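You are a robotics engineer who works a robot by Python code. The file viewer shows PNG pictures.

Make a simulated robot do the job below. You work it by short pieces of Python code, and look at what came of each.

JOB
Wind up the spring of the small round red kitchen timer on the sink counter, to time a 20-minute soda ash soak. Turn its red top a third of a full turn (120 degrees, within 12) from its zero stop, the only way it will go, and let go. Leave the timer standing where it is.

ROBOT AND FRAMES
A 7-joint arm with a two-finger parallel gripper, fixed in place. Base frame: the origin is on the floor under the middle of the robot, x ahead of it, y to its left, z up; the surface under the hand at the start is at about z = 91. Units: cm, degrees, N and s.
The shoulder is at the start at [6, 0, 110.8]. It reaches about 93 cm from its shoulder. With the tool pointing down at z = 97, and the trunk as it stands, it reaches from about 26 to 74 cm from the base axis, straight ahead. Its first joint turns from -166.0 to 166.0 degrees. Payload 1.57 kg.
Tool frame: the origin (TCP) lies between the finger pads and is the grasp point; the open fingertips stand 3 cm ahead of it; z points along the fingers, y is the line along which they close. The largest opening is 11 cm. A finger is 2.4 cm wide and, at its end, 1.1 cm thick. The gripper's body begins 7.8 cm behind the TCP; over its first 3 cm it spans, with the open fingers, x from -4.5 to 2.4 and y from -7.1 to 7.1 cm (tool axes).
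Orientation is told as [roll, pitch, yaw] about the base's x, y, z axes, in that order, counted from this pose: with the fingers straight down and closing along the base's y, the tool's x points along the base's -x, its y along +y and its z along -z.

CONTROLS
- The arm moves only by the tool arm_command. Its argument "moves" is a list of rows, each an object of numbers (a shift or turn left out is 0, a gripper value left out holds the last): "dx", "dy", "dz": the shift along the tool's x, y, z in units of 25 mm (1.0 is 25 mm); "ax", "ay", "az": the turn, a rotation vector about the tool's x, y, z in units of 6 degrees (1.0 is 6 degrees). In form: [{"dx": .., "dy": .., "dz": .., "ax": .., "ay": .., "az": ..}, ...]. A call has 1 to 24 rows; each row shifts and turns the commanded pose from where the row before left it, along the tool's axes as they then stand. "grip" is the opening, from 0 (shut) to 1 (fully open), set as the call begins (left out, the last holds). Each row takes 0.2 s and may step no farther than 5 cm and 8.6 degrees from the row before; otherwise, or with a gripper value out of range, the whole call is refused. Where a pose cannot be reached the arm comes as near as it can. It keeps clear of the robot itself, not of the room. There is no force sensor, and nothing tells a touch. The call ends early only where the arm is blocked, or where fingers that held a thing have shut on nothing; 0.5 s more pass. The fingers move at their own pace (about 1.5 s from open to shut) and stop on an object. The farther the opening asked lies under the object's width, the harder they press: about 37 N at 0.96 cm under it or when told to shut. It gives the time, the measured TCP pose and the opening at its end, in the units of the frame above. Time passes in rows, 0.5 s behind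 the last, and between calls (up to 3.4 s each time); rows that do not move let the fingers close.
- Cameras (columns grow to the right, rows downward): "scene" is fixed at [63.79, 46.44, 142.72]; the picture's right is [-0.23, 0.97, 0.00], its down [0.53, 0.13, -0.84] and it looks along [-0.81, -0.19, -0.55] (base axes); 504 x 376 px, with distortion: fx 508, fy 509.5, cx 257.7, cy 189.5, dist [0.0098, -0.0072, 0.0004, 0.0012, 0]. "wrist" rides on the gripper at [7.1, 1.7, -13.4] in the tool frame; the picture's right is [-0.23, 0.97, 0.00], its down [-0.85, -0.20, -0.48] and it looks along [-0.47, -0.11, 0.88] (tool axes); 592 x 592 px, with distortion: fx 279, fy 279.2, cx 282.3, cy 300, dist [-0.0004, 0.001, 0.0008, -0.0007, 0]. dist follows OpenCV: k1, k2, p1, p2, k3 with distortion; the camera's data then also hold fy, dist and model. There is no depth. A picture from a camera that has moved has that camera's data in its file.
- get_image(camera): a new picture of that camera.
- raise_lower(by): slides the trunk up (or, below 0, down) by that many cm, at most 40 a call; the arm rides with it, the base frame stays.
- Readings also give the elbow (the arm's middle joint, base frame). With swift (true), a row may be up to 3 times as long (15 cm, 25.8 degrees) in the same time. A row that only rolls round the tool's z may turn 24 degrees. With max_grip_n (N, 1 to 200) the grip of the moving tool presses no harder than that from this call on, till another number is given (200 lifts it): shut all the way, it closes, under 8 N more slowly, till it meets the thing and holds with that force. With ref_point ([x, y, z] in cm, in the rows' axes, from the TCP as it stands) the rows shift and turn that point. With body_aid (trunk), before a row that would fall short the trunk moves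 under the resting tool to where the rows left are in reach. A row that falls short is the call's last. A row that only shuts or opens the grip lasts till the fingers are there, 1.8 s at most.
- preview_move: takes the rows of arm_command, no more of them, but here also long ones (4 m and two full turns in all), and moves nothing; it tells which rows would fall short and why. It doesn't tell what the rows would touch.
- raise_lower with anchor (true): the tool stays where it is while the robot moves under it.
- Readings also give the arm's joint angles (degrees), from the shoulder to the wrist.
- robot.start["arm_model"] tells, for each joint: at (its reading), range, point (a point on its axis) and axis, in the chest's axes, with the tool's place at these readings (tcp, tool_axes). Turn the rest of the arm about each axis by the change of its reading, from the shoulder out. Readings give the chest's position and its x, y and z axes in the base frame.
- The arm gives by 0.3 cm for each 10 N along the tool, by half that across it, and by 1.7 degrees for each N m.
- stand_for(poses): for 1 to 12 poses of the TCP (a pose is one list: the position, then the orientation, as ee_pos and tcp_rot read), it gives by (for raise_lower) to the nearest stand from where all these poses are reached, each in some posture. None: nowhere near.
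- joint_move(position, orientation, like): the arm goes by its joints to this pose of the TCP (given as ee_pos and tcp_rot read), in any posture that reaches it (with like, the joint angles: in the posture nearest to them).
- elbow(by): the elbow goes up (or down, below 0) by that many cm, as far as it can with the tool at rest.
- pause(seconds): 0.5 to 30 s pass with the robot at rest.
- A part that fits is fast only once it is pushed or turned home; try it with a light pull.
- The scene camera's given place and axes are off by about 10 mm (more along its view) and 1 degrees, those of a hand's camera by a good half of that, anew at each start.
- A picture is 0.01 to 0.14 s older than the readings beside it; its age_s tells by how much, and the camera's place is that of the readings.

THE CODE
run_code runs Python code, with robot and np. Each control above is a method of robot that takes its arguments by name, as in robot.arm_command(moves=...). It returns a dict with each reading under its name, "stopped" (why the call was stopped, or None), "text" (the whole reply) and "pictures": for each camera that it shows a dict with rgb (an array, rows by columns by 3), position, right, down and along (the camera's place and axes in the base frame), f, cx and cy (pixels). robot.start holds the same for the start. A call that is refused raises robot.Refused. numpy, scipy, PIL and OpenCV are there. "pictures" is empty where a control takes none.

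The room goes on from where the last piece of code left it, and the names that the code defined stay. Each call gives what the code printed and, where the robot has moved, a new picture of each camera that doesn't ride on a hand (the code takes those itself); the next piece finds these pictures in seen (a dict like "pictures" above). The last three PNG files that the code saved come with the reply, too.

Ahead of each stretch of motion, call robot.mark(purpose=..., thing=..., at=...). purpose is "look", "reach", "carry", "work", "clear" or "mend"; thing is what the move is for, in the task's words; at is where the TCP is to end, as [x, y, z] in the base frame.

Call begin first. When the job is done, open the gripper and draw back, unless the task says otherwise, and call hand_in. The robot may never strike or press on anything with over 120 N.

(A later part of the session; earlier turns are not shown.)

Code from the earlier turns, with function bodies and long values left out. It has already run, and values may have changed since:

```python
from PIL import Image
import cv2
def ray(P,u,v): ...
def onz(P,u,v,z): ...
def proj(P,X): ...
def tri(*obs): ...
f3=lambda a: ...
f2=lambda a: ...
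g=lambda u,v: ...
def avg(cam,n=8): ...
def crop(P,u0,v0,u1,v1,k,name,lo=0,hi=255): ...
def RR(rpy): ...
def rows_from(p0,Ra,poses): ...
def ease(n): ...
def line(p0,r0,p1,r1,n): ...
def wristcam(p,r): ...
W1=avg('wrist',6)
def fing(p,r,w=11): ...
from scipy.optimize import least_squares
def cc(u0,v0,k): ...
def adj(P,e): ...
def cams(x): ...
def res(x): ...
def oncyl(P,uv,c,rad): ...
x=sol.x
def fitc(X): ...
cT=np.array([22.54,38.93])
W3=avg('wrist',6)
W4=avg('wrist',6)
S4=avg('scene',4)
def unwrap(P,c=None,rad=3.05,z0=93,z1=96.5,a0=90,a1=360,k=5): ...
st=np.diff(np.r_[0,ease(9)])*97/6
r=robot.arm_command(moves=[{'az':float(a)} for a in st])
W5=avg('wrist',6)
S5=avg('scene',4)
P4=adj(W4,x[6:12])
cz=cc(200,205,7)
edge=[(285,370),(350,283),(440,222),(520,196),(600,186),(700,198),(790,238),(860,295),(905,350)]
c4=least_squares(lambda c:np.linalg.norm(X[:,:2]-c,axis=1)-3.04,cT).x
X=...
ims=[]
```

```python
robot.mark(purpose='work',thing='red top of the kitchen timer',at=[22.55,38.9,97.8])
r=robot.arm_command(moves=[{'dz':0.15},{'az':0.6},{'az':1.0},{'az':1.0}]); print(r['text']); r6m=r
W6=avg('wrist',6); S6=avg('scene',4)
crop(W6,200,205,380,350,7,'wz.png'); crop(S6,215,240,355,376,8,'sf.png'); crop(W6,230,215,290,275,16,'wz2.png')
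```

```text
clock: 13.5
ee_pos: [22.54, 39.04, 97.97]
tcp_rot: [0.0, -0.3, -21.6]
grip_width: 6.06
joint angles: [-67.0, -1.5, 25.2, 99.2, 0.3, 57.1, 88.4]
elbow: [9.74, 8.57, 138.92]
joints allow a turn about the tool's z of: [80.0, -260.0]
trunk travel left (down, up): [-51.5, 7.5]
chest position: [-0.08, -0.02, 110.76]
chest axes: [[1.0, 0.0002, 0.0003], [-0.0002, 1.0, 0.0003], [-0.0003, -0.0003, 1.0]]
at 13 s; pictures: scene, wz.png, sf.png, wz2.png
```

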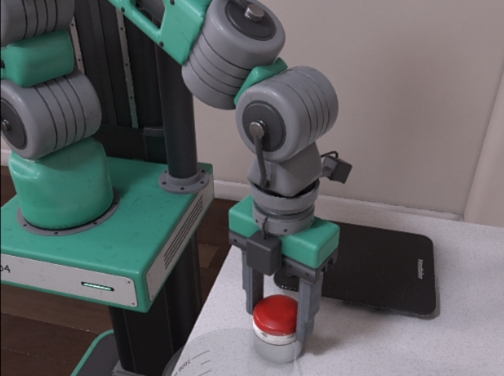

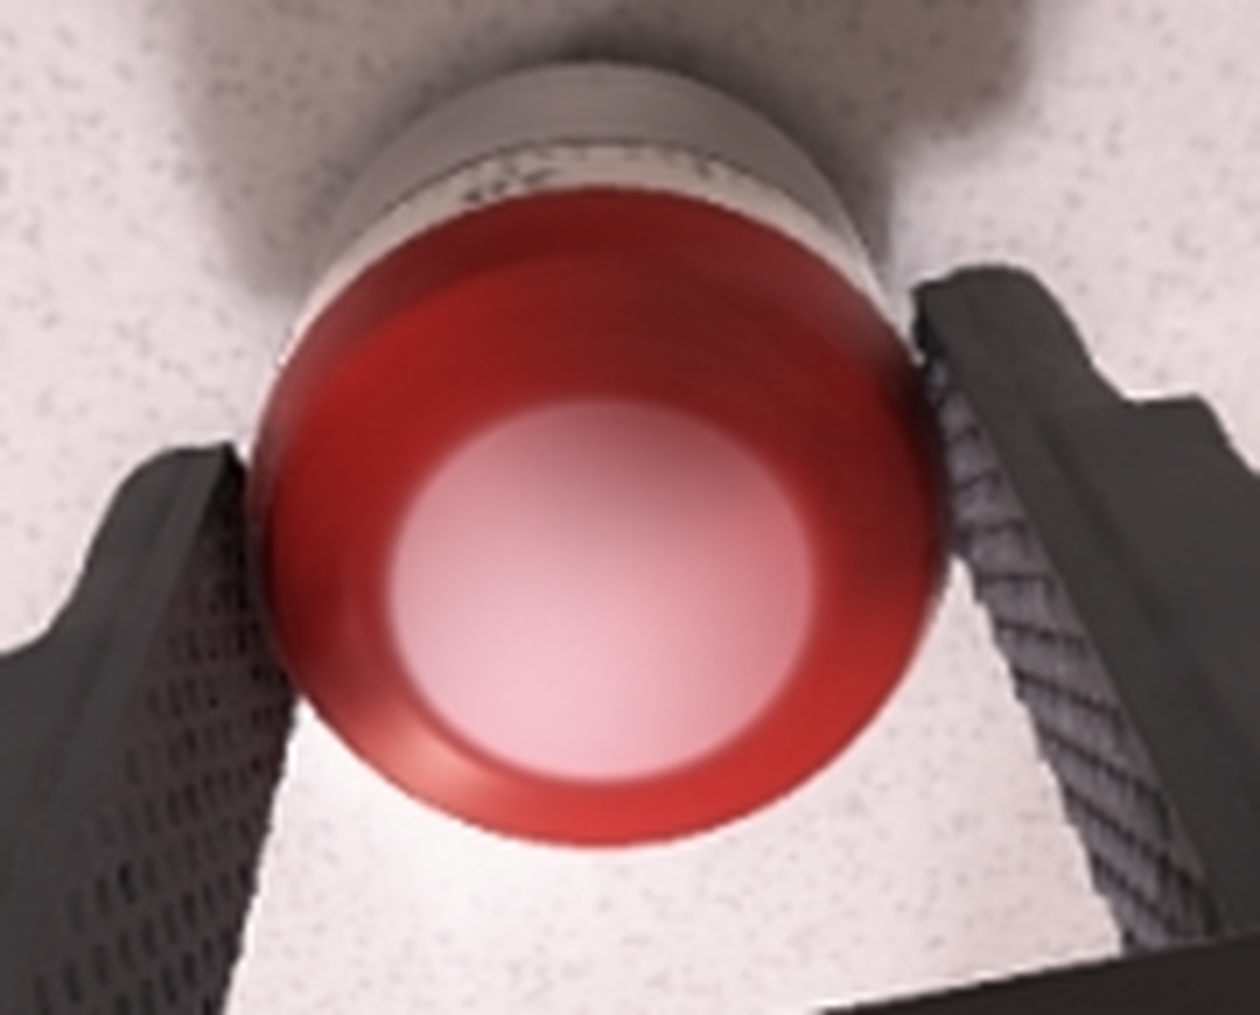

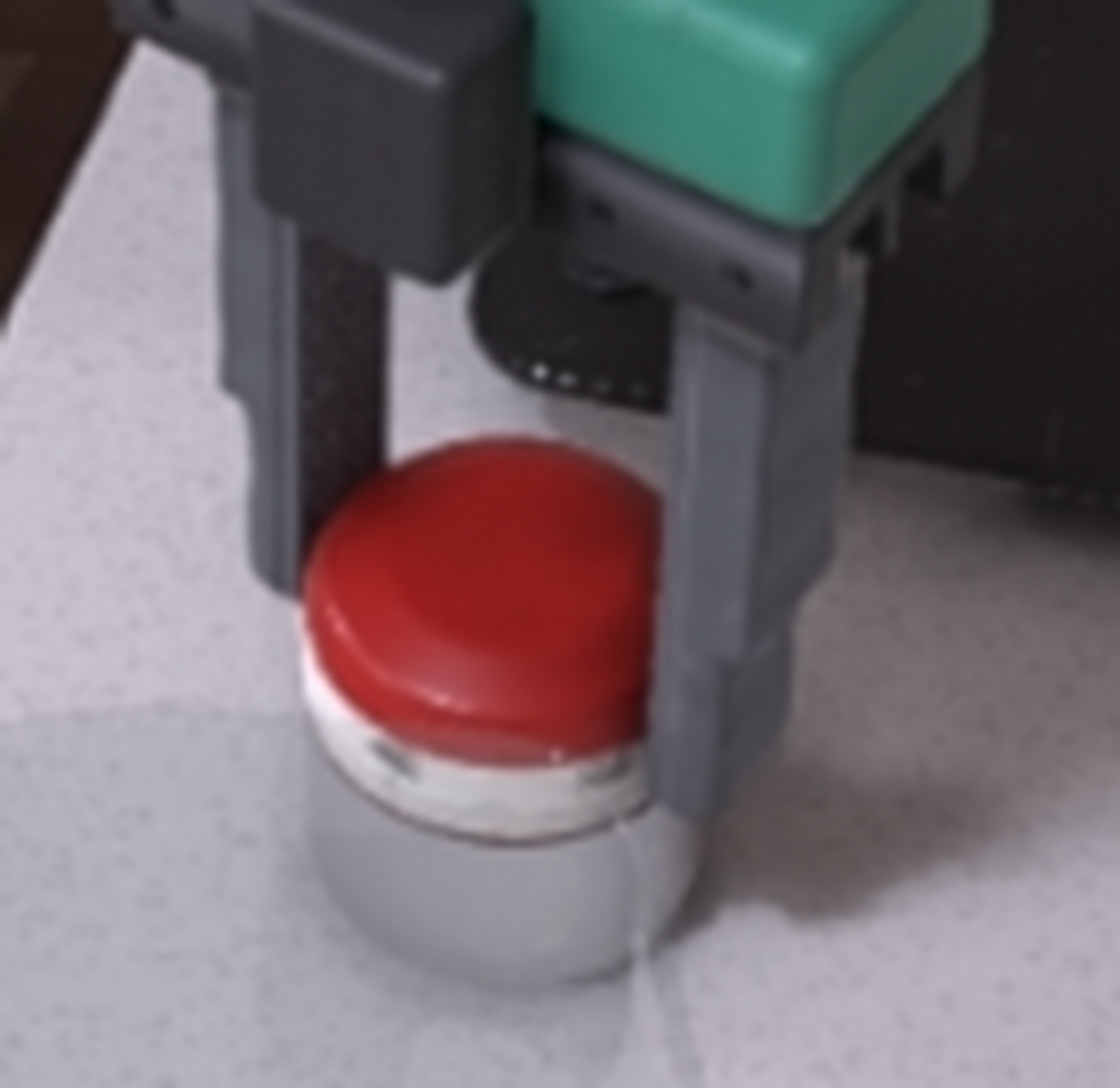

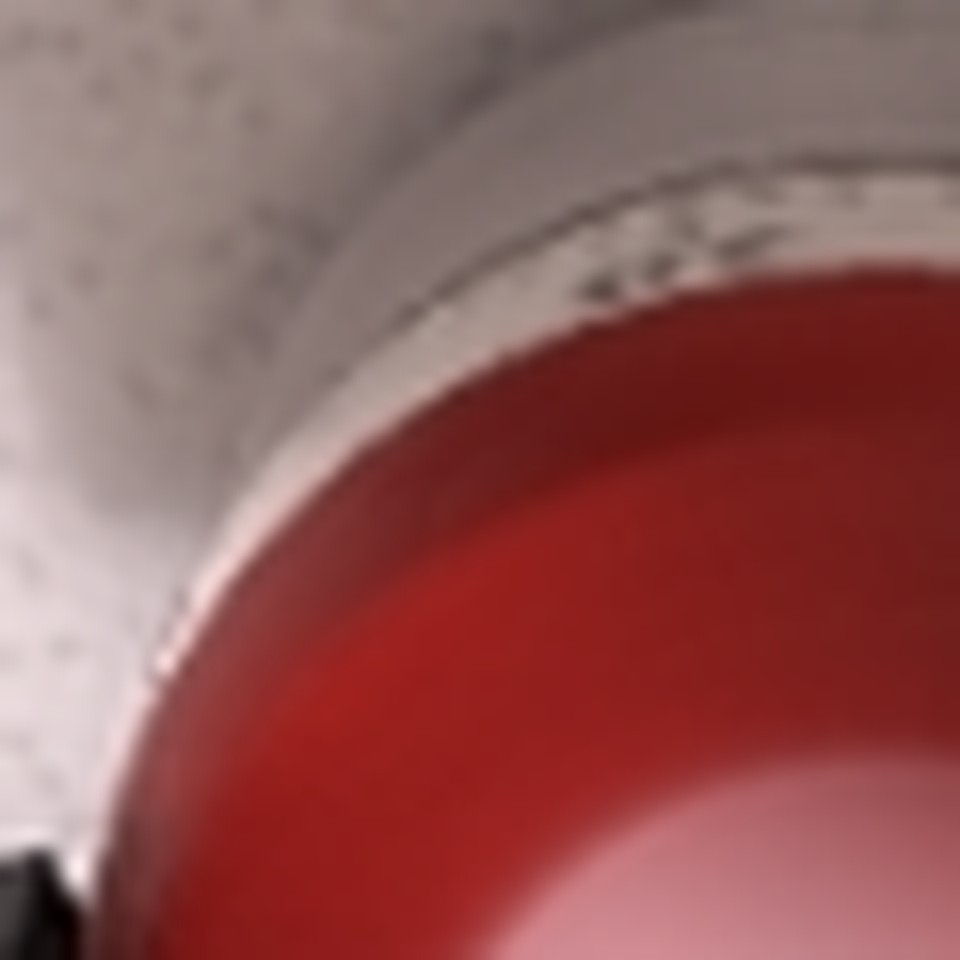

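```python
c16=cc(230,215,16)
for n,ps in dict(W5=[(250,432),(210,532)],W6=[(185,600),(158,682)]).items():
    for p,z in zip(ps,(93.5,94.35)):
        X=onz(P4,*c16(*p),z);print(n,np.linalg.norm(X[:2]-c4),np.degrees(np.arctan2(*(X[:2]-c4)[::-1]))%360-211.5)
pa=np.array(r['ee_pos']);Ra=RR(r['tcp_rot']);pe=np.array([14.5,35.5,105.5]);pc=pa+[0,0,6.5]
back=rows_from(pa,Ra,[((1-t)**2*pa+2*t*(1-t)*pc+t*t*pe,Ra) for t in ease(7)])
print(robot.preview_move(moves=back)['text'])
```

```text
W5 3.109291953195097 104.03341172298974
W5 3.0976506872729113 107.02401229231236
W6 3.091305844413117 118.74141987827994
W6 3.083105151767096 119.65161236117837
every row is in reach
at 13 s; pictures: scene
```

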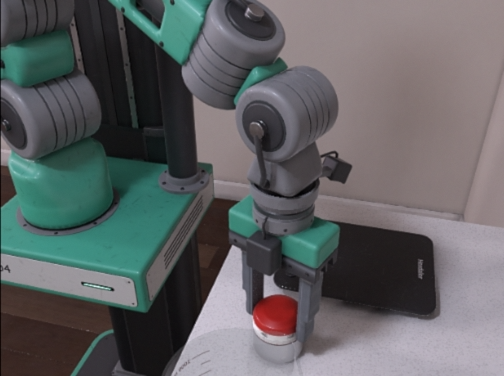

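```python
robot.mark(purpose='clear',thing='kitchen timer',at=pe.tolist())
r=robot.arm_command(moves=[{'dz':-0.14},{'dz':0},{'dz':0}],grip=1); print(r['text'])
if r['grip_width']>7.5:
    r=robot.arm_command(moves=back); print(r['text'])
W7=avg('wrist',6); S7=avg('scene',4)
crop(W7,0,0,592,592,2,'w.png')
P7=adj(W7,x[6:12]);u,v=proj(P7,[22.7,38.8,94.5])[0].astype(int);print(u,v)
a=np.clip(W7['rgb'][v-50:v+30,u-50:u+45],0,255).astype(np.uint8)
Image.fromarray(a[::-1,::-1]).resize((1140,960),Image.LANCZOS).save('wz.png')
Image.fromarray(np.vstack([unwrap(adj(W1,x[6:12])),unwrap(P7,np.array([22.75,38.8]))])).save('u.png')
```

```text
clock: 14.6
ee_pos: [22.59, 38.91, 97.73]
tcp_rot: [0.0, -0.3, -21.9]
grip_width: 10.97
joint angles: [-67.1, -1.6, 25.3, 99.5, 0.3, 56.8, 88.8]
elbow: [9.74, 8.57, 138.92]
joints allow a turn about the tool's z of: [80.0, -260.0]
trunk travel left (down, up): [-51.5, 7.5]
chest position: [-0.05, 0.03, 110.76]
chest axes: [[1.0, 0.0, 0.0], [0.0, 1.0, -0.0002], [0.0, 0.0002, 1.0]]
clock: 16.4
ee_pos: [14.49, 35.45, 105.23]
tcp_rot: [0.2, -0.3, -21.8]
grip_width: 10.97
joint angles: [-77.0, -15.8, 21.5, 107.9, 0.7, 66.3, 98.2]
elbow: [6.2, 1.01, 141.04]
joints allow a turn about the tool's z of: [70.0, -270.0]
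trunk travel left (down, up): [-51.5, 7.5]
chest position: [-0.06, 0.02, 110.77]
chest axes: [[1.0, 0.0, 0.0001], [0.0, 1.0, -0.0001], [-0.0001, 0.0001, 1.0]]
360 283
at 16 s; pictures: scene, w.png, wz.png, u.png
```

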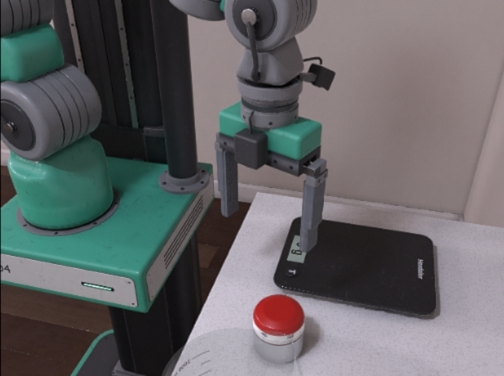

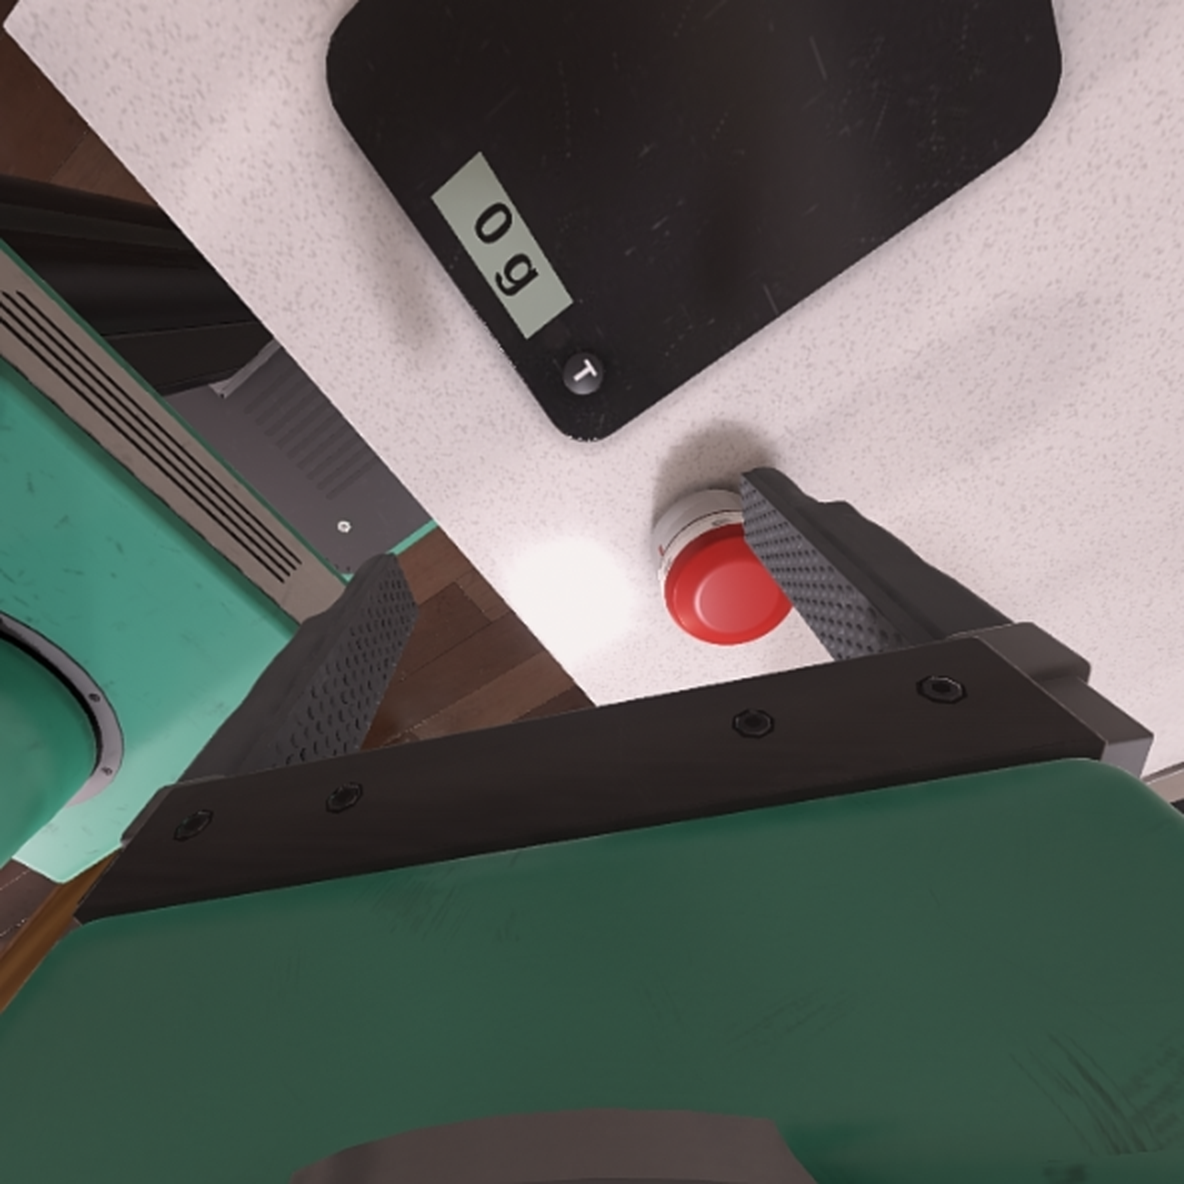

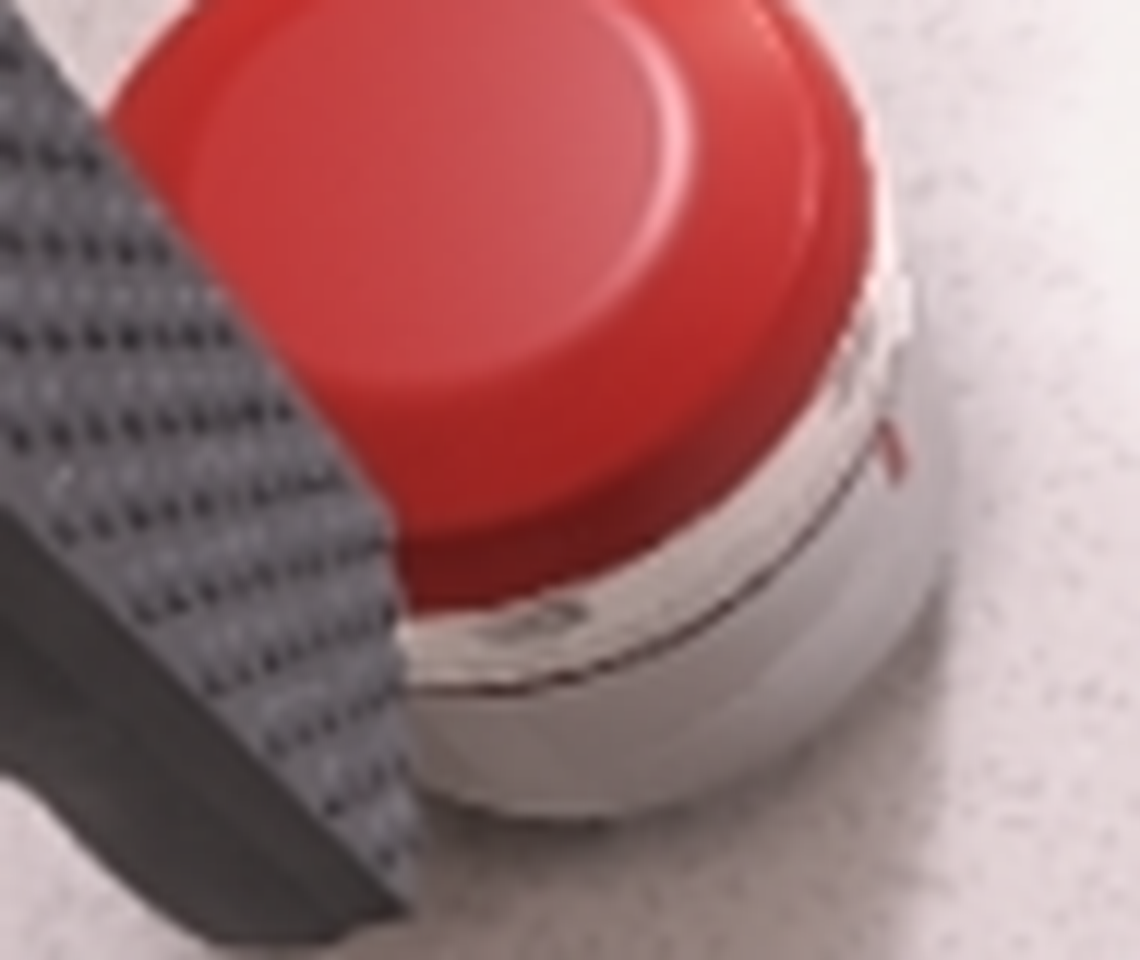

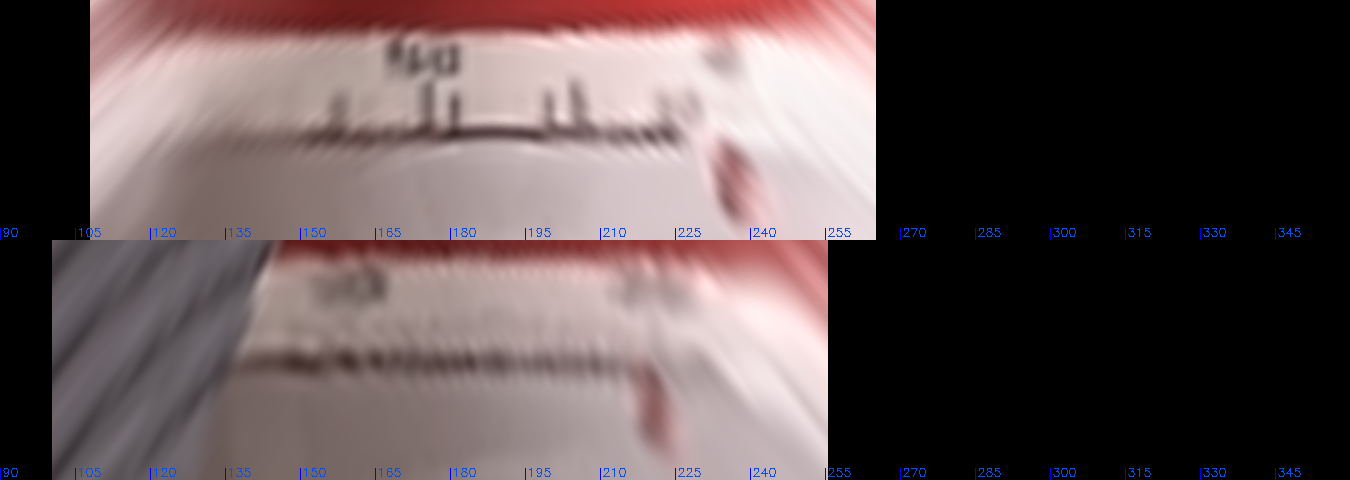

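Request:
hand_in()

```text
Handed in.
```

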